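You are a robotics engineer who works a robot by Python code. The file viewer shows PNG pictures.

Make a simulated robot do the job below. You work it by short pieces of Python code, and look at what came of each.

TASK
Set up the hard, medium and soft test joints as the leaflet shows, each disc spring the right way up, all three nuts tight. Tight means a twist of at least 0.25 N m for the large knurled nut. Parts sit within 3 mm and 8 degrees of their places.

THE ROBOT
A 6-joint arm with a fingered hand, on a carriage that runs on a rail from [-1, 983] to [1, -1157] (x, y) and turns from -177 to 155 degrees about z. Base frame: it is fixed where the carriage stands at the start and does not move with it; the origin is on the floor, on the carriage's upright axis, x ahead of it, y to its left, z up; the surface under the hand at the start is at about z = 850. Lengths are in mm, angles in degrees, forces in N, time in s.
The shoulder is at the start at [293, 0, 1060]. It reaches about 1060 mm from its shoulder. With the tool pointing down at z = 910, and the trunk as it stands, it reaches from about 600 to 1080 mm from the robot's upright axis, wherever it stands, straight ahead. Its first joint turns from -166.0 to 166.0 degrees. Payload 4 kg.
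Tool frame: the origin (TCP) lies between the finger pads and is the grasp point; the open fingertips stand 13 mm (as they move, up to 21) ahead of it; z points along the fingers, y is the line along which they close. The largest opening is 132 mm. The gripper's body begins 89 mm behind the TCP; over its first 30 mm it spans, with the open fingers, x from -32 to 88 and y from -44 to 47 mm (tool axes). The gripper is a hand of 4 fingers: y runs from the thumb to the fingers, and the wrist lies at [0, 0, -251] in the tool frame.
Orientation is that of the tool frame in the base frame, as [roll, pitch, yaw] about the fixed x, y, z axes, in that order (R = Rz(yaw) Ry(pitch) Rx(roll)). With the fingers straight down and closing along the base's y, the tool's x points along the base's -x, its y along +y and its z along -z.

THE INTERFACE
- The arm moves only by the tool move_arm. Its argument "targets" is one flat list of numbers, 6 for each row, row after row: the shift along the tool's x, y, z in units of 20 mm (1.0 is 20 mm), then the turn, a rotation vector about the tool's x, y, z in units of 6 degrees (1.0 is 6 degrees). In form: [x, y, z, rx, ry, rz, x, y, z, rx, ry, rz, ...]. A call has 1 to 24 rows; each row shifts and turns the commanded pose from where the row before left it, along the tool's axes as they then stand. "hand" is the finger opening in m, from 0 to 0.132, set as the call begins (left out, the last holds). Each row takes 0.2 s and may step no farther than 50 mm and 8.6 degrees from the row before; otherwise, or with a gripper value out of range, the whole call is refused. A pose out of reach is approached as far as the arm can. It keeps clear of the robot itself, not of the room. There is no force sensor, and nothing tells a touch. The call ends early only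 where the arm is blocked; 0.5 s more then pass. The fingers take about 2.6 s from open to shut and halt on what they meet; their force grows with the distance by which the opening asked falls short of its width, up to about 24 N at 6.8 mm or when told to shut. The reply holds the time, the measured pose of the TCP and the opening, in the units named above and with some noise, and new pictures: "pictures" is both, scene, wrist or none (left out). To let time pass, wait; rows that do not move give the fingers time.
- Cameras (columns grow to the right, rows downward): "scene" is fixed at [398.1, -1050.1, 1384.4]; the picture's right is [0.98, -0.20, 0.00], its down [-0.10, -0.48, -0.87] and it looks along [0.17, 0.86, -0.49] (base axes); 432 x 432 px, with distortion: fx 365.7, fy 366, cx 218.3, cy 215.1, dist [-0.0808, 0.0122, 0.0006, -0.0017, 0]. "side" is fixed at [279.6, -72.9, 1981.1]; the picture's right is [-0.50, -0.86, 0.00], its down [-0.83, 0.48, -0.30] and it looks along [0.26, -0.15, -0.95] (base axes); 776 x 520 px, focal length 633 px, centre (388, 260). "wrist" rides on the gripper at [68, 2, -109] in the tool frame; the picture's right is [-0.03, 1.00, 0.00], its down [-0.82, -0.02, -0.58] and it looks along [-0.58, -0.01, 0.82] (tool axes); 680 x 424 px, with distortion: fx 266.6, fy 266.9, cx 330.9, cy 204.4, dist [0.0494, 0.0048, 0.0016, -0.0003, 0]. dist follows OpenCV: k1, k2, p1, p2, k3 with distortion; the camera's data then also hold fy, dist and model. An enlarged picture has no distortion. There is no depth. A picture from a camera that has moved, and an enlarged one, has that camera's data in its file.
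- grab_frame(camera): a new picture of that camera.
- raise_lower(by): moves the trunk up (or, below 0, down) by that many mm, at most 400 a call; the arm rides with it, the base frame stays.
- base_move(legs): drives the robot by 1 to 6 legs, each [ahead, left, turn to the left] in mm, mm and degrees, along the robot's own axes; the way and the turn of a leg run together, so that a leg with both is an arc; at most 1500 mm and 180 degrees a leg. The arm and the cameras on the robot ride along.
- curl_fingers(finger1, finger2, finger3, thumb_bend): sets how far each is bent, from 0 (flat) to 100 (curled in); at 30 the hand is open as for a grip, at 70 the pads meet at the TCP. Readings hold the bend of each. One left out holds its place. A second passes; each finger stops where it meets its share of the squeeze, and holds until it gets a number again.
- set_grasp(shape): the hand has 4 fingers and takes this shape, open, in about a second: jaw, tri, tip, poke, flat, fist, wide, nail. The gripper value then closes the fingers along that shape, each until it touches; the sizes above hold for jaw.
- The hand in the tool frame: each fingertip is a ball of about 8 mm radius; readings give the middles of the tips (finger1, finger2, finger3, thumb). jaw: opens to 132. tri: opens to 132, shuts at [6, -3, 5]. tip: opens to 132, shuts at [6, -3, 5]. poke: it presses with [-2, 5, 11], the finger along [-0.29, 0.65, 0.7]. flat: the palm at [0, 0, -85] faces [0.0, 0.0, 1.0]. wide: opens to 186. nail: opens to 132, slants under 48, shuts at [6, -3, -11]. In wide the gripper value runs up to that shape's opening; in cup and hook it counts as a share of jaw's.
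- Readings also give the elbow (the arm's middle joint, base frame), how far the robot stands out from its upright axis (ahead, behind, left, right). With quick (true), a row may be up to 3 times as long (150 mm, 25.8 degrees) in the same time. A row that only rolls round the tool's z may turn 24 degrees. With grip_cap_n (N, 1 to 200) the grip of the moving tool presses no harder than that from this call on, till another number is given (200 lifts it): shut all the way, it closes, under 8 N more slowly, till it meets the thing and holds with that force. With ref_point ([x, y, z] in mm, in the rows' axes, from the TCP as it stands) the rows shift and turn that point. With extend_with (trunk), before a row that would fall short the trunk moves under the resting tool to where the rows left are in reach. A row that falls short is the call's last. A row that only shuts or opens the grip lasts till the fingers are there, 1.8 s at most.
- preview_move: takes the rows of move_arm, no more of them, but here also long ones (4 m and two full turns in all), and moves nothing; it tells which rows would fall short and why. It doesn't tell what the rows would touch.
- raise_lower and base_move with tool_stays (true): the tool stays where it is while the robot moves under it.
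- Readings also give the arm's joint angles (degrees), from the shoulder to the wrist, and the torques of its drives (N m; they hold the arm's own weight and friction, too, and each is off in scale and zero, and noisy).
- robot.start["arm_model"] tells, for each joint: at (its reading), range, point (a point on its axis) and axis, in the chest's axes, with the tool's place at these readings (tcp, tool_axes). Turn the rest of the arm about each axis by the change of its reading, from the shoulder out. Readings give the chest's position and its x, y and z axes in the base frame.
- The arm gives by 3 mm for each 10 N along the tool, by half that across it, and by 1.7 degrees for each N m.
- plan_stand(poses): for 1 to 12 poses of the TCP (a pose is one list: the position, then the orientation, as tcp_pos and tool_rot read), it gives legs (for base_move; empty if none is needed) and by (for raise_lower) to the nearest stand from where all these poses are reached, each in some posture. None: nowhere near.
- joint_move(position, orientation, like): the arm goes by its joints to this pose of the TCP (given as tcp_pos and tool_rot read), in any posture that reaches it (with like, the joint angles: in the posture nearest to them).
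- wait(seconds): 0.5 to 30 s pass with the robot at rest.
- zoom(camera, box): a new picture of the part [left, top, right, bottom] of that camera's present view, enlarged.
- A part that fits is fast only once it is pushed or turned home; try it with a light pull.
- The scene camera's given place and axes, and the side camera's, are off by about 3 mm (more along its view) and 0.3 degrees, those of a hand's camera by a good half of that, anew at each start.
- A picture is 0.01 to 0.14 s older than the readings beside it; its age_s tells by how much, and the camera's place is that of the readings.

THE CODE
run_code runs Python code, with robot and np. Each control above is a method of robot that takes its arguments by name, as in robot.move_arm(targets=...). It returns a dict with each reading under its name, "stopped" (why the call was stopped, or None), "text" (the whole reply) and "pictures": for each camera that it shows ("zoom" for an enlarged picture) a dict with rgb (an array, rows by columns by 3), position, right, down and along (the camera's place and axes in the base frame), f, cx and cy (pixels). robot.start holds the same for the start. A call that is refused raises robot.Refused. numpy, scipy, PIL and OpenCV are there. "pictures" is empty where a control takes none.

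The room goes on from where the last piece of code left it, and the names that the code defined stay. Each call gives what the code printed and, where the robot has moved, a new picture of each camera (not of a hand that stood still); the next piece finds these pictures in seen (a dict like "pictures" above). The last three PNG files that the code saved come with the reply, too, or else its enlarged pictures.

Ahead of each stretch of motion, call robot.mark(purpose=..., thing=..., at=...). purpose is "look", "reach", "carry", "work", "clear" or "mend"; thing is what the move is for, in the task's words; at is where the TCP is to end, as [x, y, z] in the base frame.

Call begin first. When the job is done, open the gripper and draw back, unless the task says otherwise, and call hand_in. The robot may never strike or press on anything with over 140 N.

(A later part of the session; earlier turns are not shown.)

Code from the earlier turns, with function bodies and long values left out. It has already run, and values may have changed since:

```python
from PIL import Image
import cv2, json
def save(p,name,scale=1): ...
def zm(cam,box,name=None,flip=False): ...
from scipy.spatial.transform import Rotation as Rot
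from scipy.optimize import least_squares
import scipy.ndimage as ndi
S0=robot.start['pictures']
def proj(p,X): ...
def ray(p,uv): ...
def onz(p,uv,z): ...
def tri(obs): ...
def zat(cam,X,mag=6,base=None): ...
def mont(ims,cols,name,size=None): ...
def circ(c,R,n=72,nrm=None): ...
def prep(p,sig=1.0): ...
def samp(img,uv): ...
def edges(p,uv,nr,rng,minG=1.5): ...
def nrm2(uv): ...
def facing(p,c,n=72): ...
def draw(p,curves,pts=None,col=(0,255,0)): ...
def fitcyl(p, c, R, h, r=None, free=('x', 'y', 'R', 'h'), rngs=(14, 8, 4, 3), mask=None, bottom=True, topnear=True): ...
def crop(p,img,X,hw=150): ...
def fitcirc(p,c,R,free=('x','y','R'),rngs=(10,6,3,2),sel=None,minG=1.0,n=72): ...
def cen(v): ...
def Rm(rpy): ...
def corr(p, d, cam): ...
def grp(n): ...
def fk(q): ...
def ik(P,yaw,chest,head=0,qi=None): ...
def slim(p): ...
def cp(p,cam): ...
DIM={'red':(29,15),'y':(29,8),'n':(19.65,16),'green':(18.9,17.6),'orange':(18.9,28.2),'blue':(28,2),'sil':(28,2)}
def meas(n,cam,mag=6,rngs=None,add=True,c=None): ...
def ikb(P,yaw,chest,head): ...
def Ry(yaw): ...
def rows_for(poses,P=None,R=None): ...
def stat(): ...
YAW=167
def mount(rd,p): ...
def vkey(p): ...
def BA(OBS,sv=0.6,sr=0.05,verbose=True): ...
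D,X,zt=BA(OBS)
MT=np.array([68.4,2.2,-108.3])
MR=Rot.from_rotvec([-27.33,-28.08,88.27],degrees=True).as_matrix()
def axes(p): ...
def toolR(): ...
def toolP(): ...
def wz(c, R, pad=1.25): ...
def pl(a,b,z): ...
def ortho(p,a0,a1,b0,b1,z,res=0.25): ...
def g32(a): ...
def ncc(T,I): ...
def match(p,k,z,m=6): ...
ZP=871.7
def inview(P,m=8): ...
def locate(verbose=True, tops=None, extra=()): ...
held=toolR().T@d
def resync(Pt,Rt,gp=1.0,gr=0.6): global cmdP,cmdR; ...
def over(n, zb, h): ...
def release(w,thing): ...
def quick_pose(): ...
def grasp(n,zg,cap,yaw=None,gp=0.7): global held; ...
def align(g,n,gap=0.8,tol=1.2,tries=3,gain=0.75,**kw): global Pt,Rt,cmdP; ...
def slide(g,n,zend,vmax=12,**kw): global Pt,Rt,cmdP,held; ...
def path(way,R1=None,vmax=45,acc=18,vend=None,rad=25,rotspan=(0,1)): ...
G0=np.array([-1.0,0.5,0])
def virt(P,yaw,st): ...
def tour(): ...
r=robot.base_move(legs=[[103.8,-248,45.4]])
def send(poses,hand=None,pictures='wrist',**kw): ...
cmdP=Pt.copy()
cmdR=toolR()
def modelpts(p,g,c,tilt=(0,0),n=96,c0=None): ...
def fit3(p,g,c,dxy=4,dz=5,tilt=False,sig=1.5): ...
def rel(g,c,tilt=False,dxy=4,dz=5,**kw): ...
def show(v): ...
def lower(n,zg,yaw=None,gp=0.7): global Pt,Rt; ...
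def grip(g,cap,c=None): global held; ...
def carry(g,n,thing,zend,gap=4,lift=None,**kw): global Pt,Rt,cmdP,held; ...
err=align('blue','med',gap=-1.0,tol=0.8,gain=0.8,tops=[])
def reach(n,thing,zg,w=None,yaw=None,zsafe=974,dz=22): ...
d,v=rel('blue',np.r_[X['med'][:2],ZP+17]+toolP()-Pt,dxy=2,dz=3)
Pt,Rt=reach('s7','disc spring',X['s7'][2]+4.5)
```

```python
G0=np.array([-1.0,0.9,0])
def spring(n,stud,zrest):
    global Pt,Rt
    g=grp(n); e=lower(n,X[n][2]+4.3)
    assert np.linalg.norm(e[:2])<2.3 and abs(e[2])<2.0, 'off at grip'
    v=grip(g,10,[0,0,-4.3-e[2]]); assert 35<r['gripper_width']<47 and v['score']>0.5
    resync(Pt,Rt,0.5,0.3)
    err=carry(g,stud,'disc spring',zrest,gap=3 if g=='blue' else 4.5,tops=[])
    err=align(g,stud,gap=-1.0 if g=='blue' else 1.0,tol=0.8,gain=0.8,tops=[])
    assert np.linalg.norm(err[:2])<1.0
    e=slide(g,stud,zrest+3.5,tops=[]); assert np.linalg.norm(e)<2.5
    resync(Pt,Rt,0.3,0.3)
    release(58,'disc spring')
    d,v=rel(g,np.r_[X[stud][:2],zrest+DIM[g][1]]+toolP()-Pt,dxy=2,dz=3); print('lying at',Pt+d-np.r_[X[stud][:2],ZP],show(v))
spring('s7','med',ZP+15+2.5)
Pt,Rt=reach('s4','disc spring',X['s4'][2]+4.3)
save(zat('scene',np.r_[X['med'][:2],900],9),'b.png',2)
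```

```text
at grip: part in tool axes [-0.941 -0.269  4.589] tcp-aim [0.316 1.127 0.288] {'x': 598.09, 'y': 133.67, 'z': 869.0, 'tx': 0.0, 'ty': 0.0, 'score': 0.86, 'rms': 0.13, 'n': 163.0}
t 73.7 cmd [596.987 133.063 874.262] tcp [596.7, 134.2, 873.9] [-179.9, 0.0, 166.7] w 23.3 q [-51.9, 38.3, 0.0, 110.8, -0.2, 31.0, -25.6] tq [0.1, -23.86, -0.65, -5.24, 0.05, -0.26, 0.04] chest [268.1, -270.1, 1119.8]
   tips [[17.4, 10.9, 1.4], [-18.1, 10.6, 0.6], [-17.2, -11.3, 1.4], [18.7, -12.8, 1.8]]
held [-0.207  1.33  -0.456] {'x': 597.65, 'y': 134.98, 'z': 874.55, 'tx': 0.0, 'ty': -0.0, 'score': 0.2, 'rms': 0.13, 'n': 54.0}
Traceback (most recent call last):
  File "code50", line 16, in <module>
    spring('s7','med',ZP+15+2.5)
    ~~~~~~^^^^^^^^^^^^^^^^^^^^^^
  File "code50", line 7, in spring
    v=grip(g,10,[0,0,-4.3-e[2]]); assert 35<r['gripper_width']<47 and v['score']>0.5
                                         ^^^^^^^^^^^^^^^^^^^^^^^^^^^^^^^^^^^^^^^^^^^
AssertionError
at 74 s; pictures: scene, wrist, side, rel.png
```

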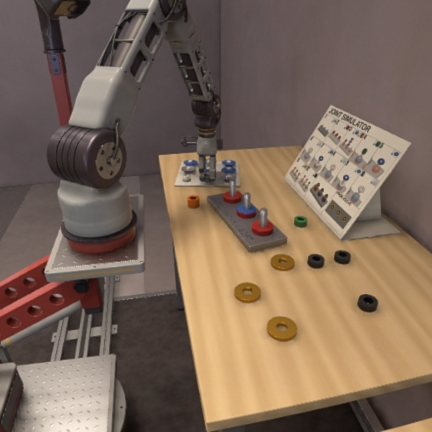

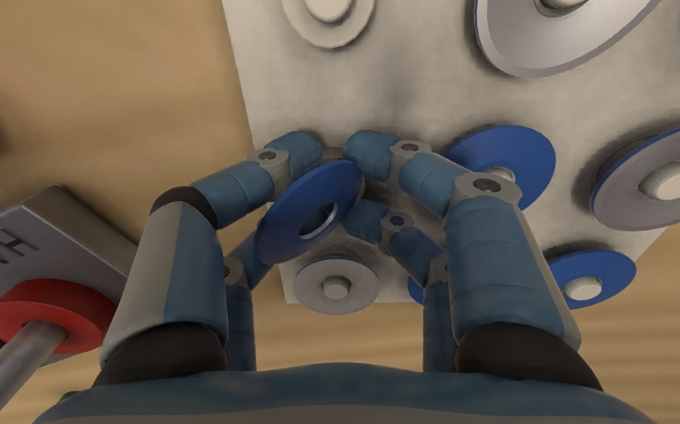

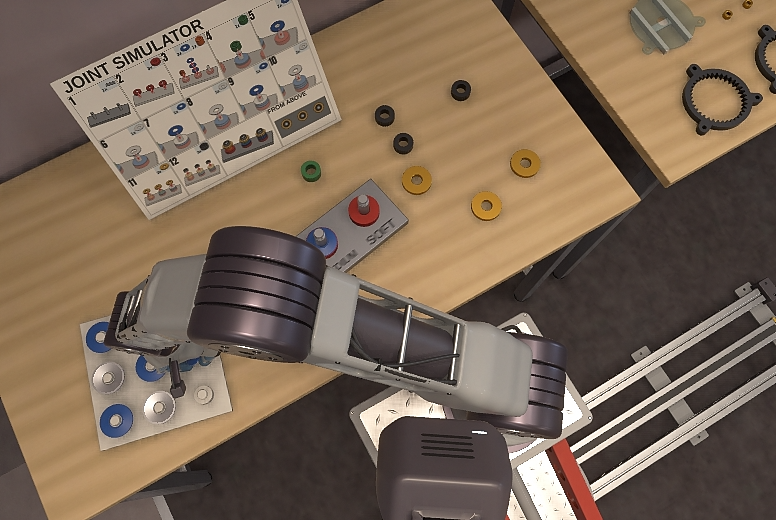

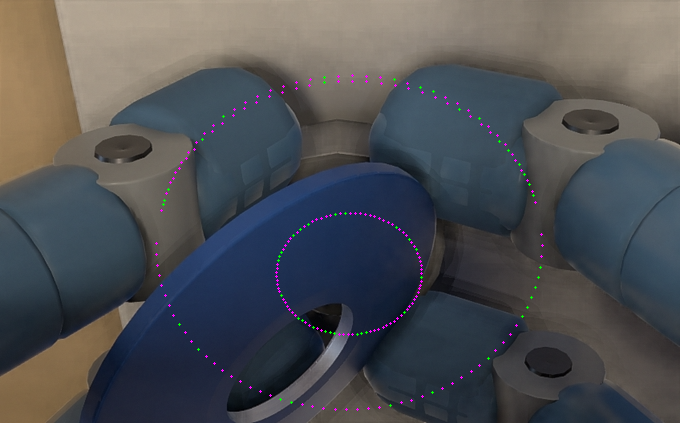

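```python
a=zm('wrist',[215,105,455,275],'a.png')
b=zat('scene',X['s7']+[0,0,10],9); save(b,'b.png',2)
c=zat('side',X['s7']+[0,0,10],6); save(c,'c.png')
print(r['text'])
```

```text
time: 73.7
tcp_pos: [596.7, 134.2, 873.9]
tool_rot: [-179.9, 0.0, 166.7]
gripper_width: 23.3
shape: jaw
bend: [70.0, 71.0, 70.0, 64.0]
fingertips: [[17.4, 10.9, 1.4], [-18.1, 10.6, 0.6], [-17.2, -11.3, 1.4], [18.7, -12.8, 1.8]]
joint angles: [-51.9, 38.3, 0.0, 110.8, -0.2, 31.0, -25.6]
joint torques: [0.1, -23.86, -0.65, -5.24, 0.05, -0.26, 0.04]
elbow: [450.3, -45.1, 1425.4]
joints allow a turn about the tool's z of: [200.0, -140.0]
trunk travel left (down, up): [-435.0, 193.0]
robot x, y, heading: [-1.6, -265.1, -0.9]
stands out: [652.0, 300.0, 1481.0, 1123.0]
chest position: [268.1, -270.1, 1119.8]
chest axes: [[0.9999, -0.0164, 0.0001], [0.0164, 0.9999, 0.0001], [-0.0001, -0.0001, 1.0]]
at 74 s; pictures: a.png, b.png, c.png
```

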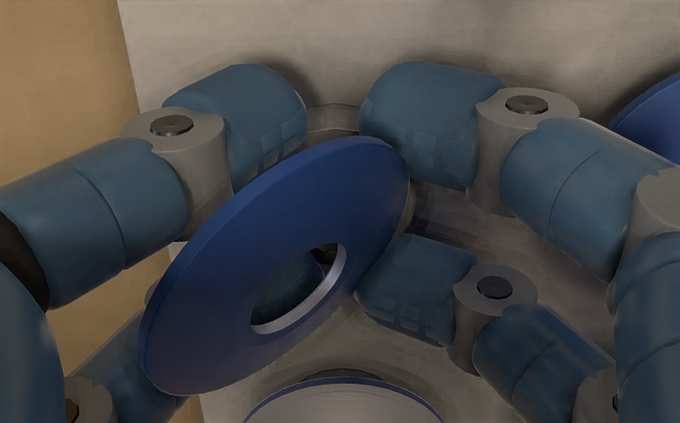

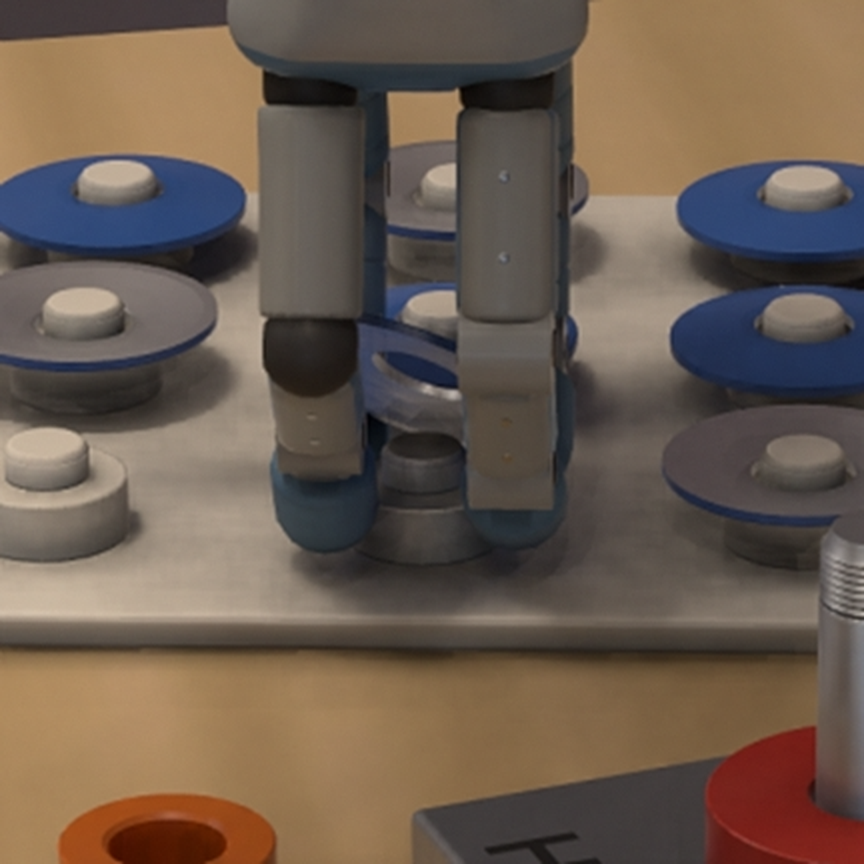

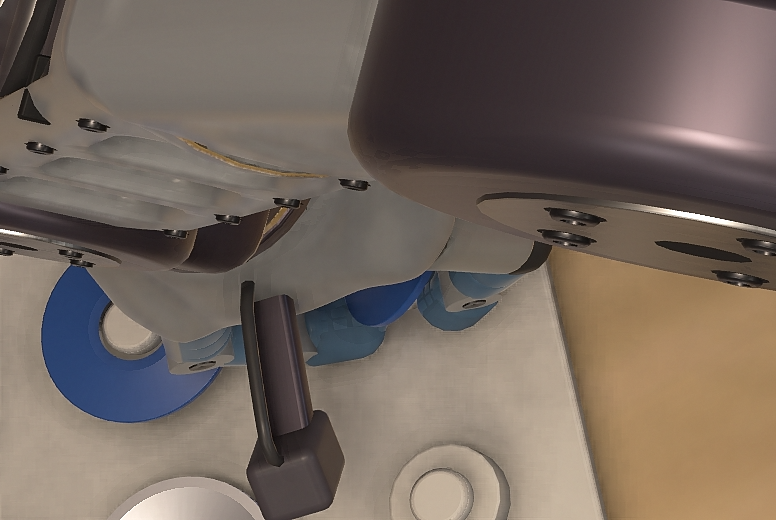

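```python
pa=cp(a,'wrist'); Rt=toolR(); P0_=toolP()
rim=np.array([(410,195),(385,255),(330,316),(260,372),(180,396),(146,350),(167,280),(236,207),(300,161),(365,143),(400,158)],float)
hole=np.array([(251,325),(262,298),(290,268),(320,247),(340,244),(346,256),(335,287),(305,317),(270,334)],float)
def f(x):
    Rk=Rt@Rot.from_rotvec(np.radians([x[3],x[4],0])).as_matrix(); c=P0_+Rt@x[:3]; o=[]
    for pts,R,dz in [(rim,28,0),(hole,10.41,2.85)]:
        uv=proj(pa,circ(c-Rk@[0,0,dz],R,720,Rk)); o+=list(np.linalg.norm(uv[None]-pts[:,None],axis=2).min(1))
    return o
sols=[]
for tx in(-50,-30,30,50):
    for ty in(-30,0,30):
        s=least_squares(f,[0,-8,-15,tx,ty]); sols.append((s.cost,s.x))
sols.sort(key=lambda t:t[0]); 
for s in sols[:4]: print(s)
x=sols[0][1]; Rk=Rot.from_rotvec(np.radians([x[3],x[4],0])).as_matrix(); C=circ(x[:3],28,72,Rk); print('low point (tool)',C[C[:,2].argmax()],'high',C[C[:,2].argmin()])
print('peg axis in tool',Rt.T@(np.r_[X['s7'][:2],878]-Pt))
# the empty pedestal s6
sb=cp(b,'scene'); sc_=cp(c,'side')
v=fitcirc(sc_,np.r_[X['s6'][:2],868],16,free=('x','y','R'),rngs=(10,6,3)); print(show(v))
for z in [855,856,868,869,870,877,878]: print(z,proj(sb,[X['s6'][0],X['s6'][1],z])*2,proj(sb,np.array([X['s6'][0],X['s6'][1],z])+[-1.7,-17,0])*2)
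```

```text
(np.float64(31.715566598898192), array([ -1.435,  -7.942, -18.895,  40.378,  18.742]))
(np.float64(31.71556671454006), array([ -1.435,  -7.942, -18.895,  40.378,  18.743]))
(np.float64(31.715566724165022), array([ -1.435,  -7.942, -18.895,  40.378,  18.743]))
(np.float64(31.71556700230576), array([ -1.435,  -7.942, -18.895,  40.378,  18.743]))
low point (tool) [-9.886 10.147  0.736] high [  7.015 -26.031 -38.526]
peg axis in tool [-0.952 -0.262 -3.449]
{'x': 525.14, 'y': 150.54, 'z': 868.0, 'R': 15.64, 'rms': 0.11, 'n': 37.0}
855 [[ 49.099 539.407]] [[ 51.289 574.314]]
856 [[ 48.885 534.798]] [[ 51.073 569.665]]
868 [[ 46.303 479.225]] [[ 48.471 513.609]]
869 [[ 46.087 474.571]] [[ 48.254 508.915]]
870 [[ 45.871 469.914]] [[ 48.036 504.217]]
877 [[ 44.352 437.217]] [[ 46.505 471.232]]
878 [[ 44.134 432.532]] [[ 46.285 466.506]]
at 74 s; pictures: none, as the robot has not moved
```

```python
def look_s7(c=None):
    a=zm('wrist',[215,105,455,275]); b=zat('scene',(X['s7'] if c is None else c)+[0,0,10],9)
    Image.fromarray(a['rgb']).save('a.png'); save(b,'b.png',1.6); return a,b
robot.mark(purpose='mend',thing='disc spring',at=list(cmdP+cmdR@[0,7,0]))
send([(cmdP+cmdR@[0,1.5,0],cmdR),(cmdP+cmdR@[0,3,0],cmdR)],hand=26); stat()
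a,b=look_s7()
```

```text
t 74.6 cmd [597.662 135.986 874.262] tcp [597.1, 137.4, 874.1] [-179.9, 0.0, 166.7] w 27.0 q [-52.0, 38.6, 0.0, 110.3, -0.2, 31.2, -25.5] tq [0.49, -23.94, -0.01, -4.91, 0.13, -0.21, 0.0] chest [268.2, -269.9, 1119.8]
   tips [[17.4, 21.1, 4.5], [-18.3, 20.3, 5.2], [-18.2, -22.1, 4.8], [17.6, -21.6, 4.7]]
at 75 s; pictures: scene, wrist, side, a.png, b.png
```

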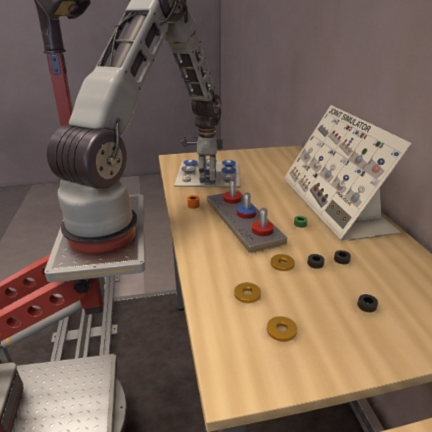

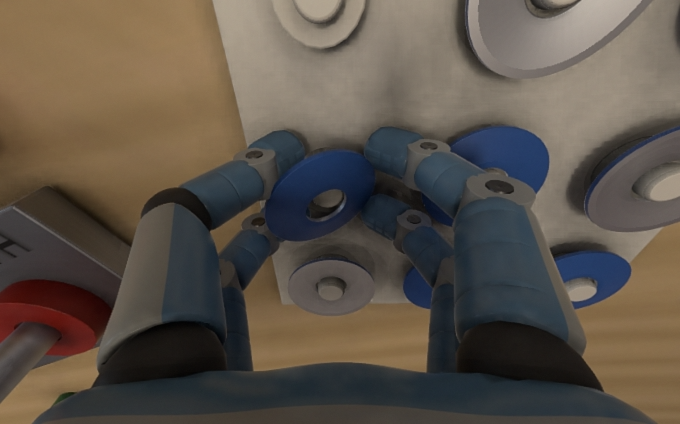

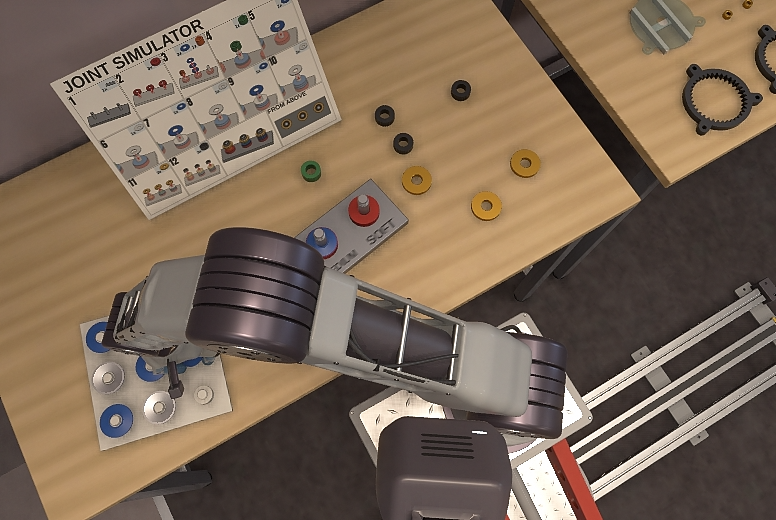

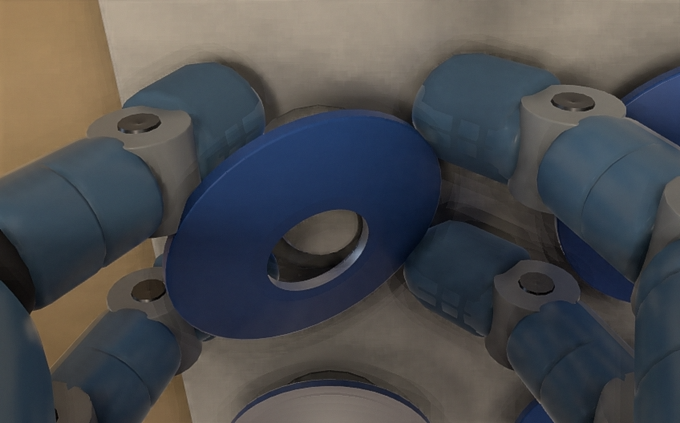

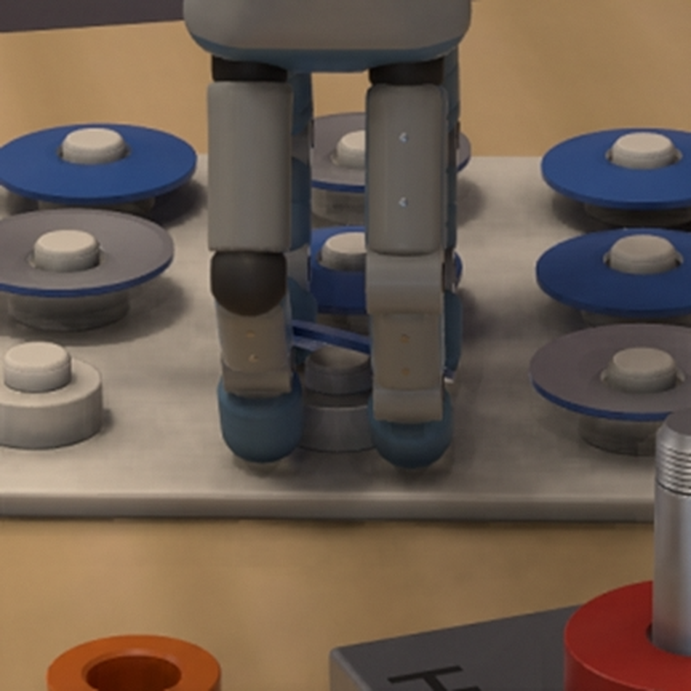

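```python
def tiltfit(a,rim,hole):
    pa=cp(a,'wrist'); Rt=toolR(); P0_=toolP(); rim=np.array(rim,float); hole=np.array(hole,float)
    def f(x):
        Rk=Rt@Rot.from_rotvec(np.radians([x[3],x[4],0])).as_matrix(); c=P0_+Rt@x[:3]; o=[]
        for pts,R,dz in [(rim,28,0),(hole,10.41,2.85)]:
            uv=proj(pa,circ(c-Rk@[0,0,dz],R,1440,Rk)); o+=list(np.linalg.norm(uv[None]-pts[:,None],axis=2).min(1))
        return o
    sols=sorted([(s.cost,s.x) for s in [least_squares(f,[0,-5,-8,tx,ty]) for tx in(10,30) for ty in(-15,15)]],key=lambda t:t[0])
    x=sols[0][1]; Rk=Rot.from_rotvec(np.radians([x[3],x[4],0])).as_matrix(); C=circ(x[:3],28,72,Rk); print(sols[0],'low (tool)',C[C[:,2].argmax()],'high',C[C[:,2].argmin()])
    d,v=rel('sil',X['s8']); Pq=X['s8']-d; print('tcp',Pq,Pq-cmdP,'peg axis in tool',Rt.T@(np.r_[X['s7'][:2],876.5]-Pq))
tiltfit(a,[(441,178),(428,226),(390,275),(320,322),(250,339),(190,322),(167,265),(190,208),(250,152),(330,117),(400,122)],[(267,268),(275,243),(300,220),(340,209),(363,215),(368,235),(350,267),(300,290),(275,285)])
```

```text
(np.float64(4.345021816882044), array([-2.666, -4.483, -5.638, 26.152, 13.805])) low (tool) [-14.964  16.542   8.171] high [  9.633 -25.508 -19.446]
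tcp [597.532 137.035 874.134] [-0.13   1.049 -0.128] peg axis in tool [-1.376 -3.092 -2.359]
at 75 s; pictures: 367_zoom.png
```

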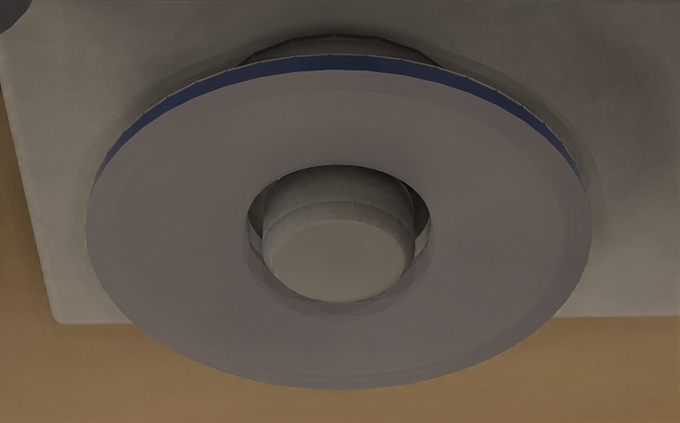

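```python
send([(cmdP.copy(),cmdR)],hand=34); stat()
a,b=look_s7()
```

```text
t 75.2 cmd [597.662 135.986 874.262] tcp [597.0, 137.1, 874.1] [-179.9, 0.0, 166.7] w 33.9 q [-52.0, 38.6, 0.0, 110.4, -0.1, 31.2, -25.5] tq [0.72, -24.41, -0.33, -5.26, 0.03, -0.14, 0.03] chest [268.2, -270.0, 1119.8]
   tips [[17.6, 24.8, 5.1], [-18.4, 24.1, 4.9], [-17.7, -24.9, 5.1], [19.1, -25.1, 4.7]]
at 75 s; pictures: scene, wrist, side, a.png, b.png
```

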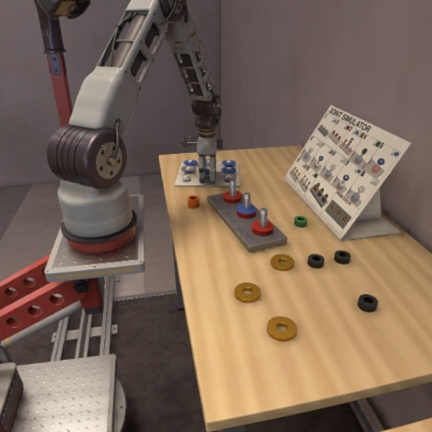

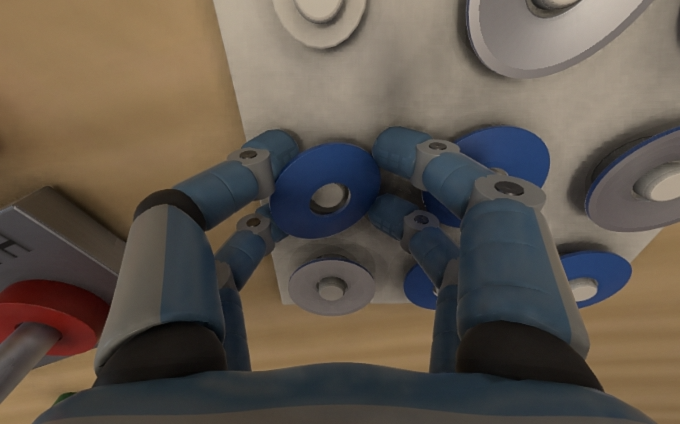

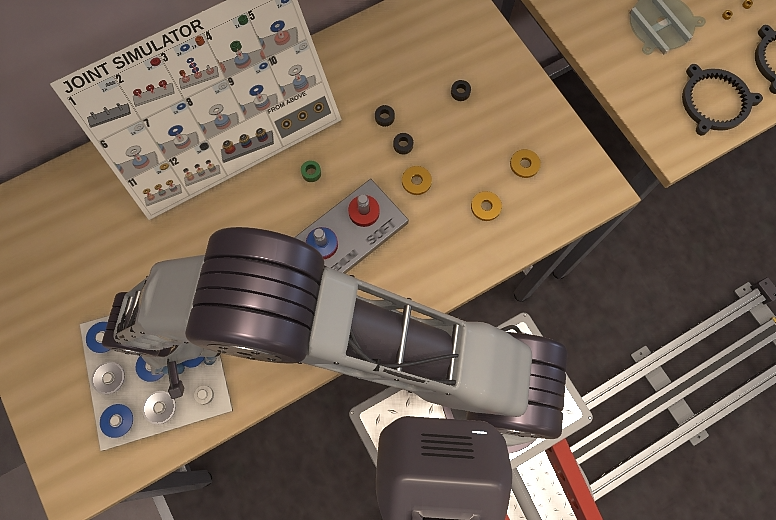

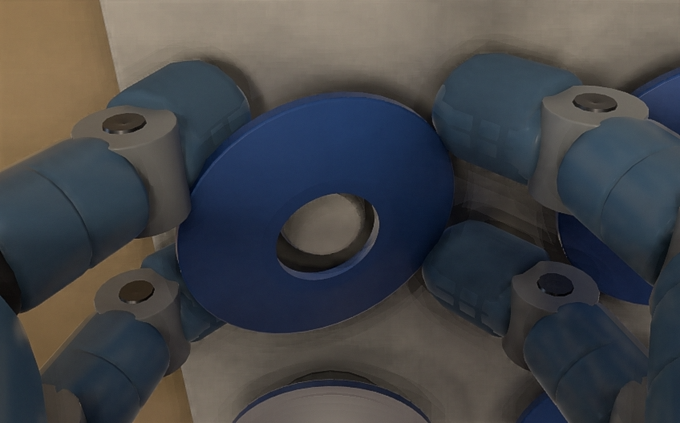

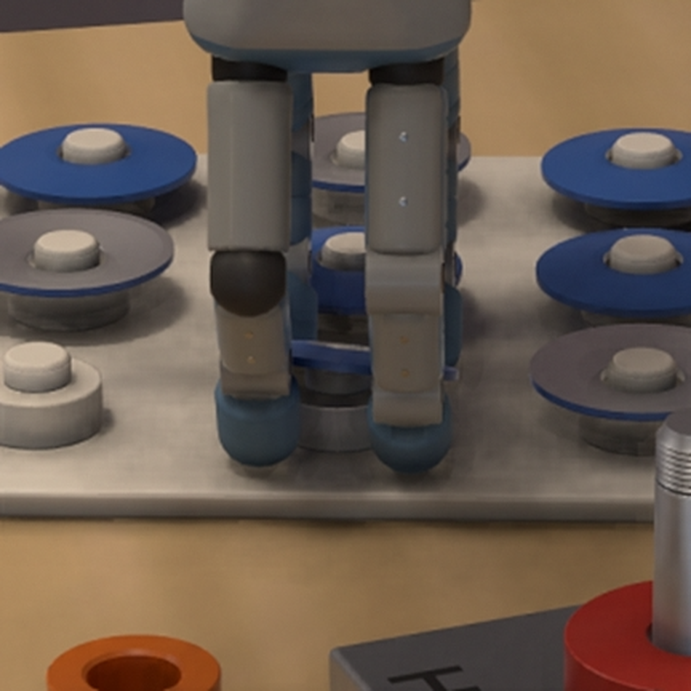

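```python
send([(cmdP+cmdR@[0,-1.2,0],cmdR),(cmdP+cmdR@[0,-2.4,0],cmdR)],hand=42,pictures='none')
send([(cmdP+cmdR@[0,-0.5,0],cmdR),(cmdP+cmdR@[0,-1,0],cmdR)],hand=54); stat()
a,b=look_s7()
d,v=rel('blue',X['s7'],tilt=True); print(toolR().T@d,show(v))
d8,v8=rel('sil',X['s8']); Pq=X['s8']-d8; print('tcp',Pq,Pq-cmdP,'spring - old place',Pq+d-X['s7'])
Image.fromarray(v['img']).save('rel.png')
```

```text
t 77.2 cmd [596.897 132.673 874.262] tcp [596.1, 134.2, 873.4] [-179.9, 0.0, 166.7] w 53.1 q [-51.8, 38.3, 0.0, 111.1, -0.2, 30.7, -25.8] tq [0.9, -24.41, -0.28, -5.03, 0.03, -0.3, -0.05] chest [268.1, -270.0, 1119.8]
   tips [[17.9, 35.1, 5.2], [-17.9, 34.9, 5.1], [-18.1, -33.7, 4.4], [19.0, -34.0, 4.8]]
[-1.003  3.139  3.894] {'x': 598.65, 'y': 134.66, 'z': 869.47, 'tx': -1.06, 'ty': 0.86, 'score': 0.81, 'rms': 0.09, 'n': 157.0}
tcp [596.488 132.704 874.107] [-0.409  0.031 -0.155] spring - old place [0.019 1.807 0.246]
at 77 s; pictures: scene, wrist, side, a.png, b.png, rel.png
```

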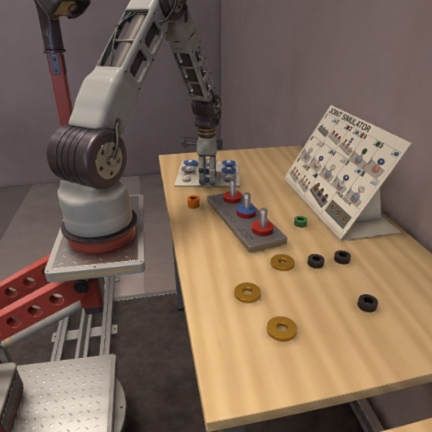

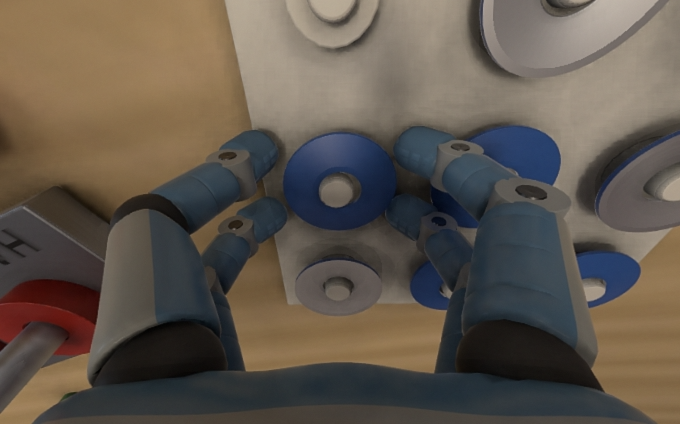

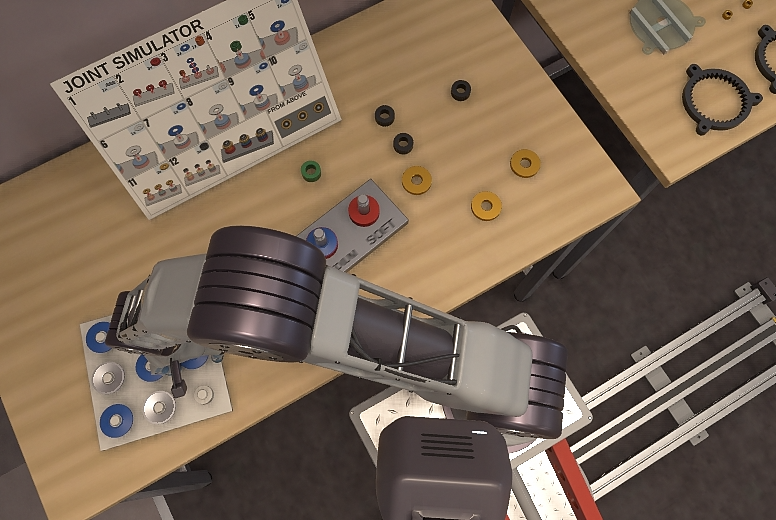

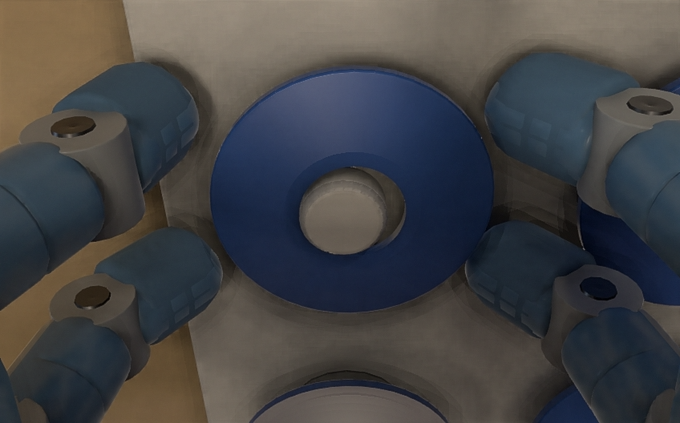

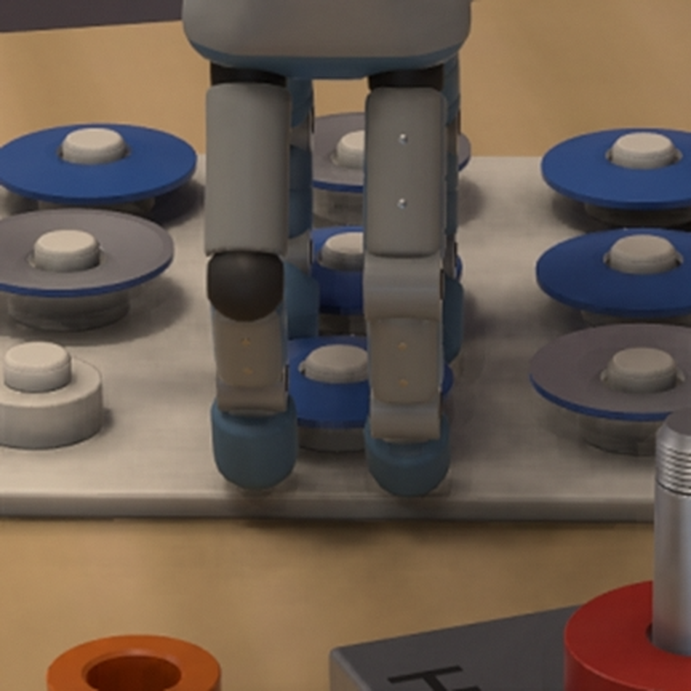

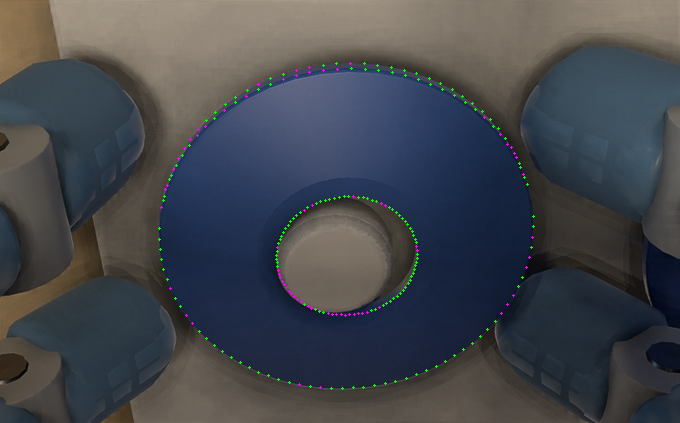

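```python
import glob,os
fs=sorted(glob.glob('*')); print(len(fs),fs[:12],fs[-30:])
im=Image.open([f for f in fs if 'wrist' in f][-1]); print(im.info)
```

```text
10 ['a.png', 'b.png', 'c.png', 'loc.png', 'now.json', 'pics', 'printed.txt', 'rel.png', 'scene.png', 'side.png'] ['a.png', 'b.png', 'c.png', 'loc.png', 'now.json', 'pics', 'printed.txt', 'rel.png', 'scene.png', 'side.png']
Traceback (most recent call last):
  File "code57", line 4, in <module>
    im=Image.open([f for f in fs if 'wrist' in f][-1]); print(im.info)
                  ~~~~~~~~~~~~~~~~~~~~~~~~~~~~~~~^^^^
IndexError: list index out of range
at 77 s; pictures: none, as the robot has not moved
```

```python
fs=sorted(glob.glob('pics/*')); print(len(fs),[os.path.basename(f) for f in fs if 'wrist' in f])
im=Image.open([f for f in fs if 'wrist' in f][-1]); print(im.info)
```

```text
820 ['000_wrist.json', '000_wrist.png', '001_wrist.json', '001_wrist.png', '034_wrist.json', '034_wrist.png', '035_wrist.json', '035_wrist.png', '036_wrist.json', '036_wrist.png', '037_wrist.json', '037_wrist.png', '038_wrist.json', '038_wrist.png', '122_wrist.json', '122_wrist.png', '127_wrist.json', '127_wrist.png', '148_wrist.json', '148_wrist.png', '150_wrist.json', '150_wrist.png', '152_wrist.json', '152_wrist.png', '154_wrist.json', '154_wrist.png', '156_wrist.json', '156_wrist.png', '158_wrist.json', '158_wrist.png', '166_wrist.json', '166_wrist.png', '173_wrist.json', '173_wrist.png', '174_wrist.json', '174_wrist.png', '181_wrist.json', '181_wrist.png', '183_wrist.json', '183_wrist.png', '184_wrist.json', '184_wrist.png', '185_wrist.json', '185_wrist.png', '187_wrist.json', '187_wrist.png', '188_wrist.json', '188_wrist.png', '192_wrist.json', '192_wrist.png', '199_wrist.json', '199_wrist.png', '203_wrist.json', '203_wrist.png',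 '204_wrist.json', '204_wrist.png', '209_wrist.json', '209_wrist.png', '210_wrist.json', '210_wrist.png', '213_wrist.json', '213_wrist.png', '215_wrist.json', '215_wrist.png', '217_wrist.json', '217_wrist.png', '219_wrist.json', '219_wrist.png', '221_wrist.json', '221_wrist.png', '229_wrist.json', '229_wrist.png', '230_wrist.json', '230_wrist.png', '235_wrist.json', '235_wrist.png', '241_wrist.json', '241_wrist.png', '243_wrist.json', '243_wrist.png', '246_wrist.json', '246_wrist.png', '248_wrist.json', '248_wrist.png', '256_wrist.json', '256_wrist.png', '257_wrist.json', '257_wrist.png', '264_wrist.json', '264_wrist.png', '270_wrist.json', '270_wrist.png', '272_wrist.json', '272_wrist.png', '274_wrist.json', '274_wrist.png', '282_wrist.json', '282_wrist.png', '292_wrist.json', '292_wrist.png', '303_wrist.json', '303_wrist.png', '310_wrist.json', '310_wrist.png', '312_wrist.json', '312_wrist.png', '319_wrist.json', '319_wrist.png', '322_wrist.json', '322_wrist.png', '323_wrist.json', '323_wrist.png', '326_wrist.json', '326_wrist.png', '328_wrist.json', '328_wrist.png', '334_wrist.json', '334_wrist.png', '335_wrist.json', '335_wrist.png', '340_wrist.json', '340_wrist.png', '347_wrist.json', '347_wrist.png', '351_wrist.json', '351_wrist.png', '354_wrist.json', '354_wrist.png', '355_wrist.json', '355_wrist.png', '357_wrist.json', '357_wrist.png', '359_wrist.json', '359_wrist.png', '363_wrist.json', '363_wrist.png', '366_wrist.json', '366_wrist.png', '368_wrist.json', '368_wrist.png', '371_wrist.json', '371_wrist.png', '373_wrist.json', '373_wrist.png', '378_wrist.json', '378_wrist.png']
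{}
at 77 s; pictures: none, as the robot has not moved
```

```python
cam_t=dict(S0['wrist']); cam_t['position']=MT.copy(); cam_t['right'],cam_t['down'],cam_t['along']=MR.T; cam_t=corr(cam_t,D['wrist'],'wrist')
sets=[('000',131.7,[(148,157),(526,149),(186,230),(490,226)]),('173',63.8,[(216,157),(471,148),(226,226),(450,222)]),('274',60.9,[(220,157),(470,147),(229,226),(446,222)]),('292',58,[(222,157),(465,148),(232,226),(444,222)]),('378',53.1,[(228,156),(460,147),(236,226),(438,222)]),('371',33.9,[(248,154),(437,146),(254,222),(422,219)]),('366',27,[(255,154),(428,146),(259,222),(413,219)])]
ims=[];PIN=[]
for f,w,uvs in sets:
    im=np.asarray(Image.open('pics/%s_wrist.png'%f).convert('RGB')); cs=[]
    for u,v_ in uvs:
        pa=cv2.resize(im[v_-10:v_+11,u-16:u+17],None,fx=8,fy=8,interpolation=cv2.INTER_CUBIC); g=pa.astype(float).mean(2)
        c0=g[84-10:84+10,132-20:132+20].mean(); m=g<c0+0.5*(np.percentile(g[40:130,30:230],80)-c0); lab,_=ndi.label(ndi.binary_opening(m,iterations=3)); mm=ndi.binary_fill_holes(lab==lab[84,132])
        cy,cx=ndi.center_of_mass(mm); cs.append(((cx+.5)/8-.5+u-16,(cy+.5)/8-.5+v_-10))
        pa=pa.copy(); pa[mm^ndi.binary_erosion(mm)]=(0,255,0); ims.append(pa)
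    out=[]
    for k in (0,1):
        c2=dict(cam_t); c2['position']=cam_t['position']+[36,0,0]
        out.append(tri([(cam_t,cs[k]),(c2,cs[k+2])]))
    PIN.append((w,cs)); print(w,out[0][0],out[1][0],np.round([out[0][1][0],out[1][1][0]],2))
mont(ims,4,'a.png')
```

```text
131.7 [ 24.926 -71.567 -13.53 ] [ 26.786  68.956 -17.029] [0.69 0.49]
63.8 [ 22.961 -49.865  -8.823] [ 26.66   52.079 -14.006] [2.59 0.03]
60.9 [ 22.453 -49.047  -8.139] [ 26.79   50.687 -14.101] [2.73 0.1 ]
58 [ 22.47  -49.028  -8.161] [ 26.795  50.694 -14.115] [2.74 0.07]
53.1 [ 22.536 -45.807  -7.343] [ 26.544  48.188 -12.899] [2.44 0.2 ]
33.9 [ 22.08  -37.732  -5.371] [ 26.467  40.572 -11.339] [2.28 0.06]
27 [ 21.658 -33.424  -4.698] [ 26.834  36.967 -11.666] [0.34 0.  ]
at 77 s; pictures: a.png
```

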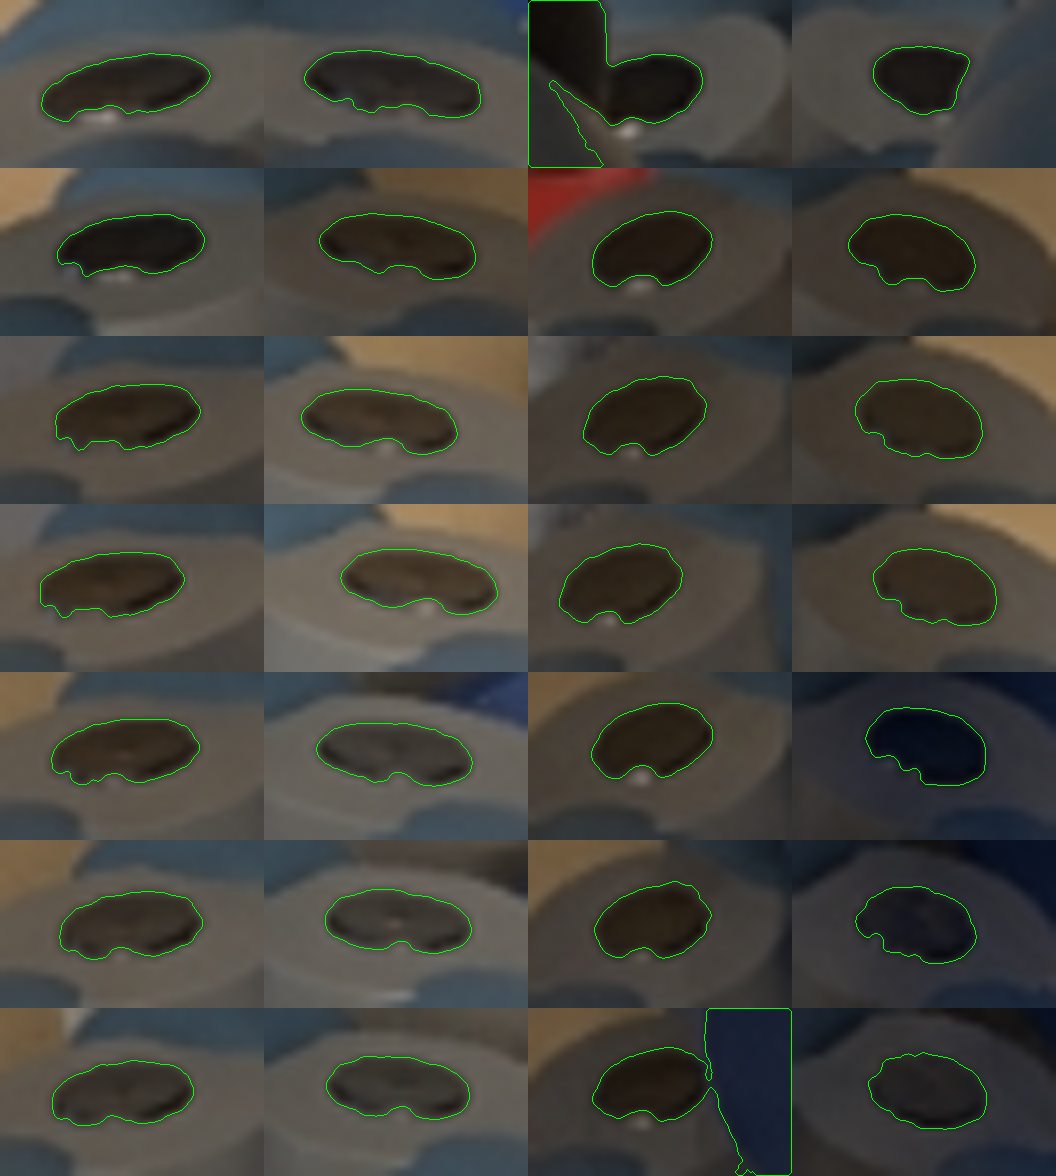

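```python
d,v=rel('blue',X['s7']); h0=toolR().T@d; print(h0)
mv=cmdR@((h0-np.array([-1.1,0.8,6.9]))*[0.8,0.8,0.9])
robot.mark(purpose='mend',thing='disc spring',at=list(cmdP+mv))
send([(cmdP+mv*0.6,cmdR),(cmdP+mv,cmdR)])
d,v=rel('blue',toolP()+[0,0,-6.5]); h0=toolR().T@d; print(h0,show(v))
```

```text
[-1.237  3.214  4.366]
[-1.264  1.367  6.607] {'x': 598.46, 'y': 135.84, 'z': 870.04, 'tx': -0.0, 'ty': 0.0, 'score': 0.8, 'rms': 0.12, 'n': 135.0}
at 78 s; pictures: scene, wrist, side, 379_zoom.png, 381_zoom.png
```

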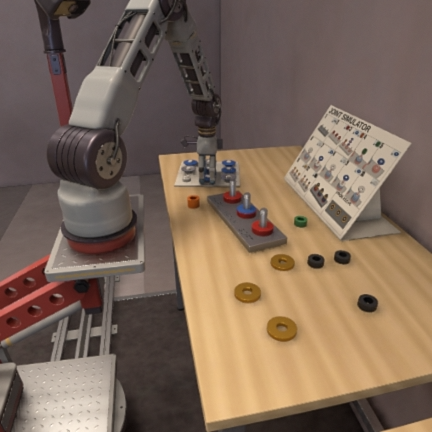

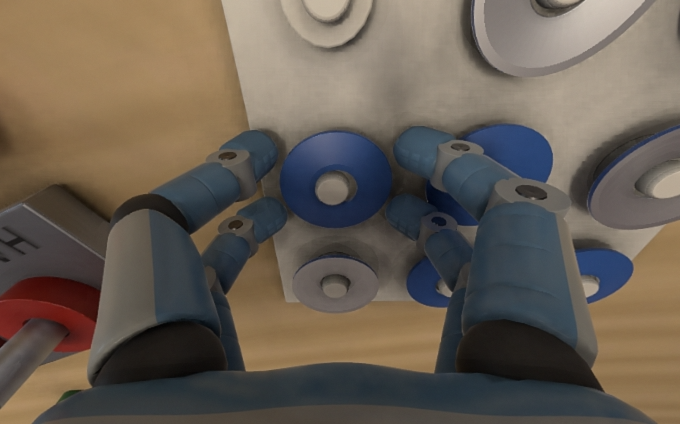

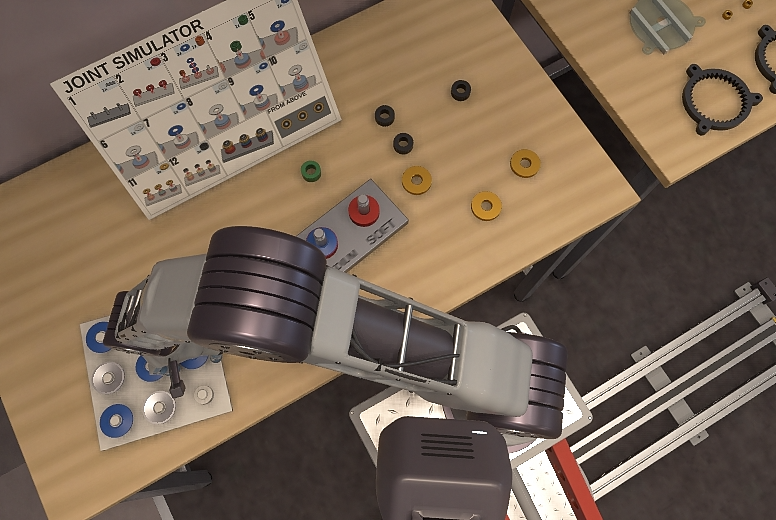

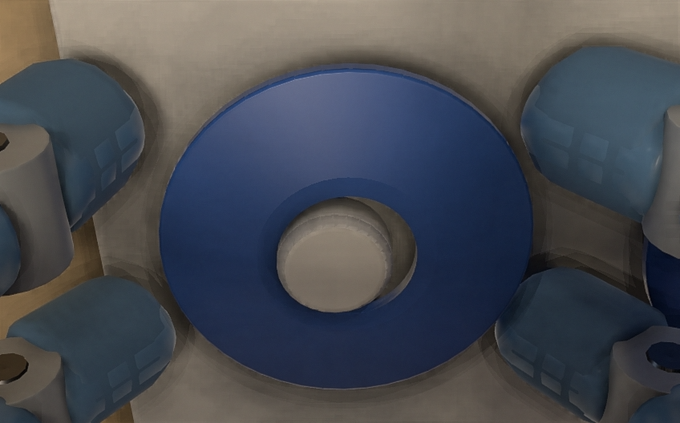

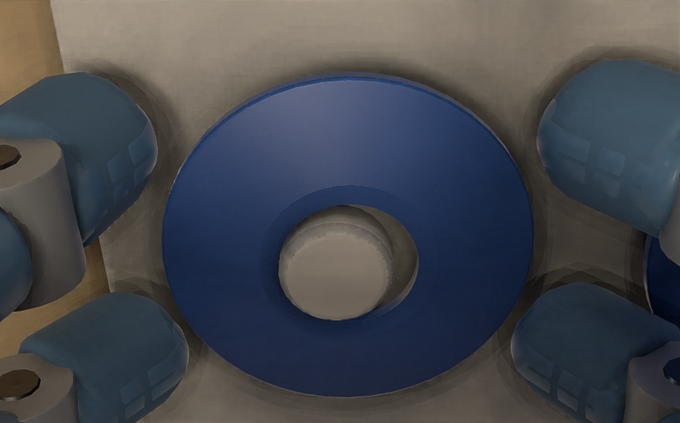

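```python
def grip(g,cap,c,w=0):
    global held
    send([(cmdP.copy(),cmdR.copy())],hand=w,grip_cap_n=cap); stat()
    d,v=rel(g,toolP()+c,dxy=3,dz=4,tilt=False); held=toolR().T@d; t=fit3(v['p'],g,cen(v),1,1,tilt=True); v['tilt']=np.hypot(t['tx'],t['ty'])
    print('held',held,show(v)); Image.fromarray(v['img']).save('rel.png')
    return v
v=grip('blue',7,[0,0,-6.6],w=40)
```

```text
t 79.0 cmd [597.438 134.53  876.542] tcp [596.1, 134.4, 873.4] [-179.9, 0.0, 166.7] w 41.5 q [-51.9, 38.2, 0.0, 110.7, -0.2, 31.1, -25.7] tq [0.23, -23.86, -0.38, -5.39, 0.07, -0.14, -0.03] chest [268.2, -270.0, 1119.8]
   tips [[18.3, 28.5, 5.9], [-17.7, 27.2, 4.1], [-17.6, -28.4, 5.1], [19.4, -28.3, 4.9]]
held [-1.043  1.099  5.64 ] {'x': 598.19, 'y': 135.54, 'z': 870.81, 'tx': -0.0, 'ty': 0.0, 'score': 0.75, 'rms': 0.14, 'n': 123.0, 'tilt': 0.83}
at 79 s; pictures: scene, wrist, side, rel.png
```

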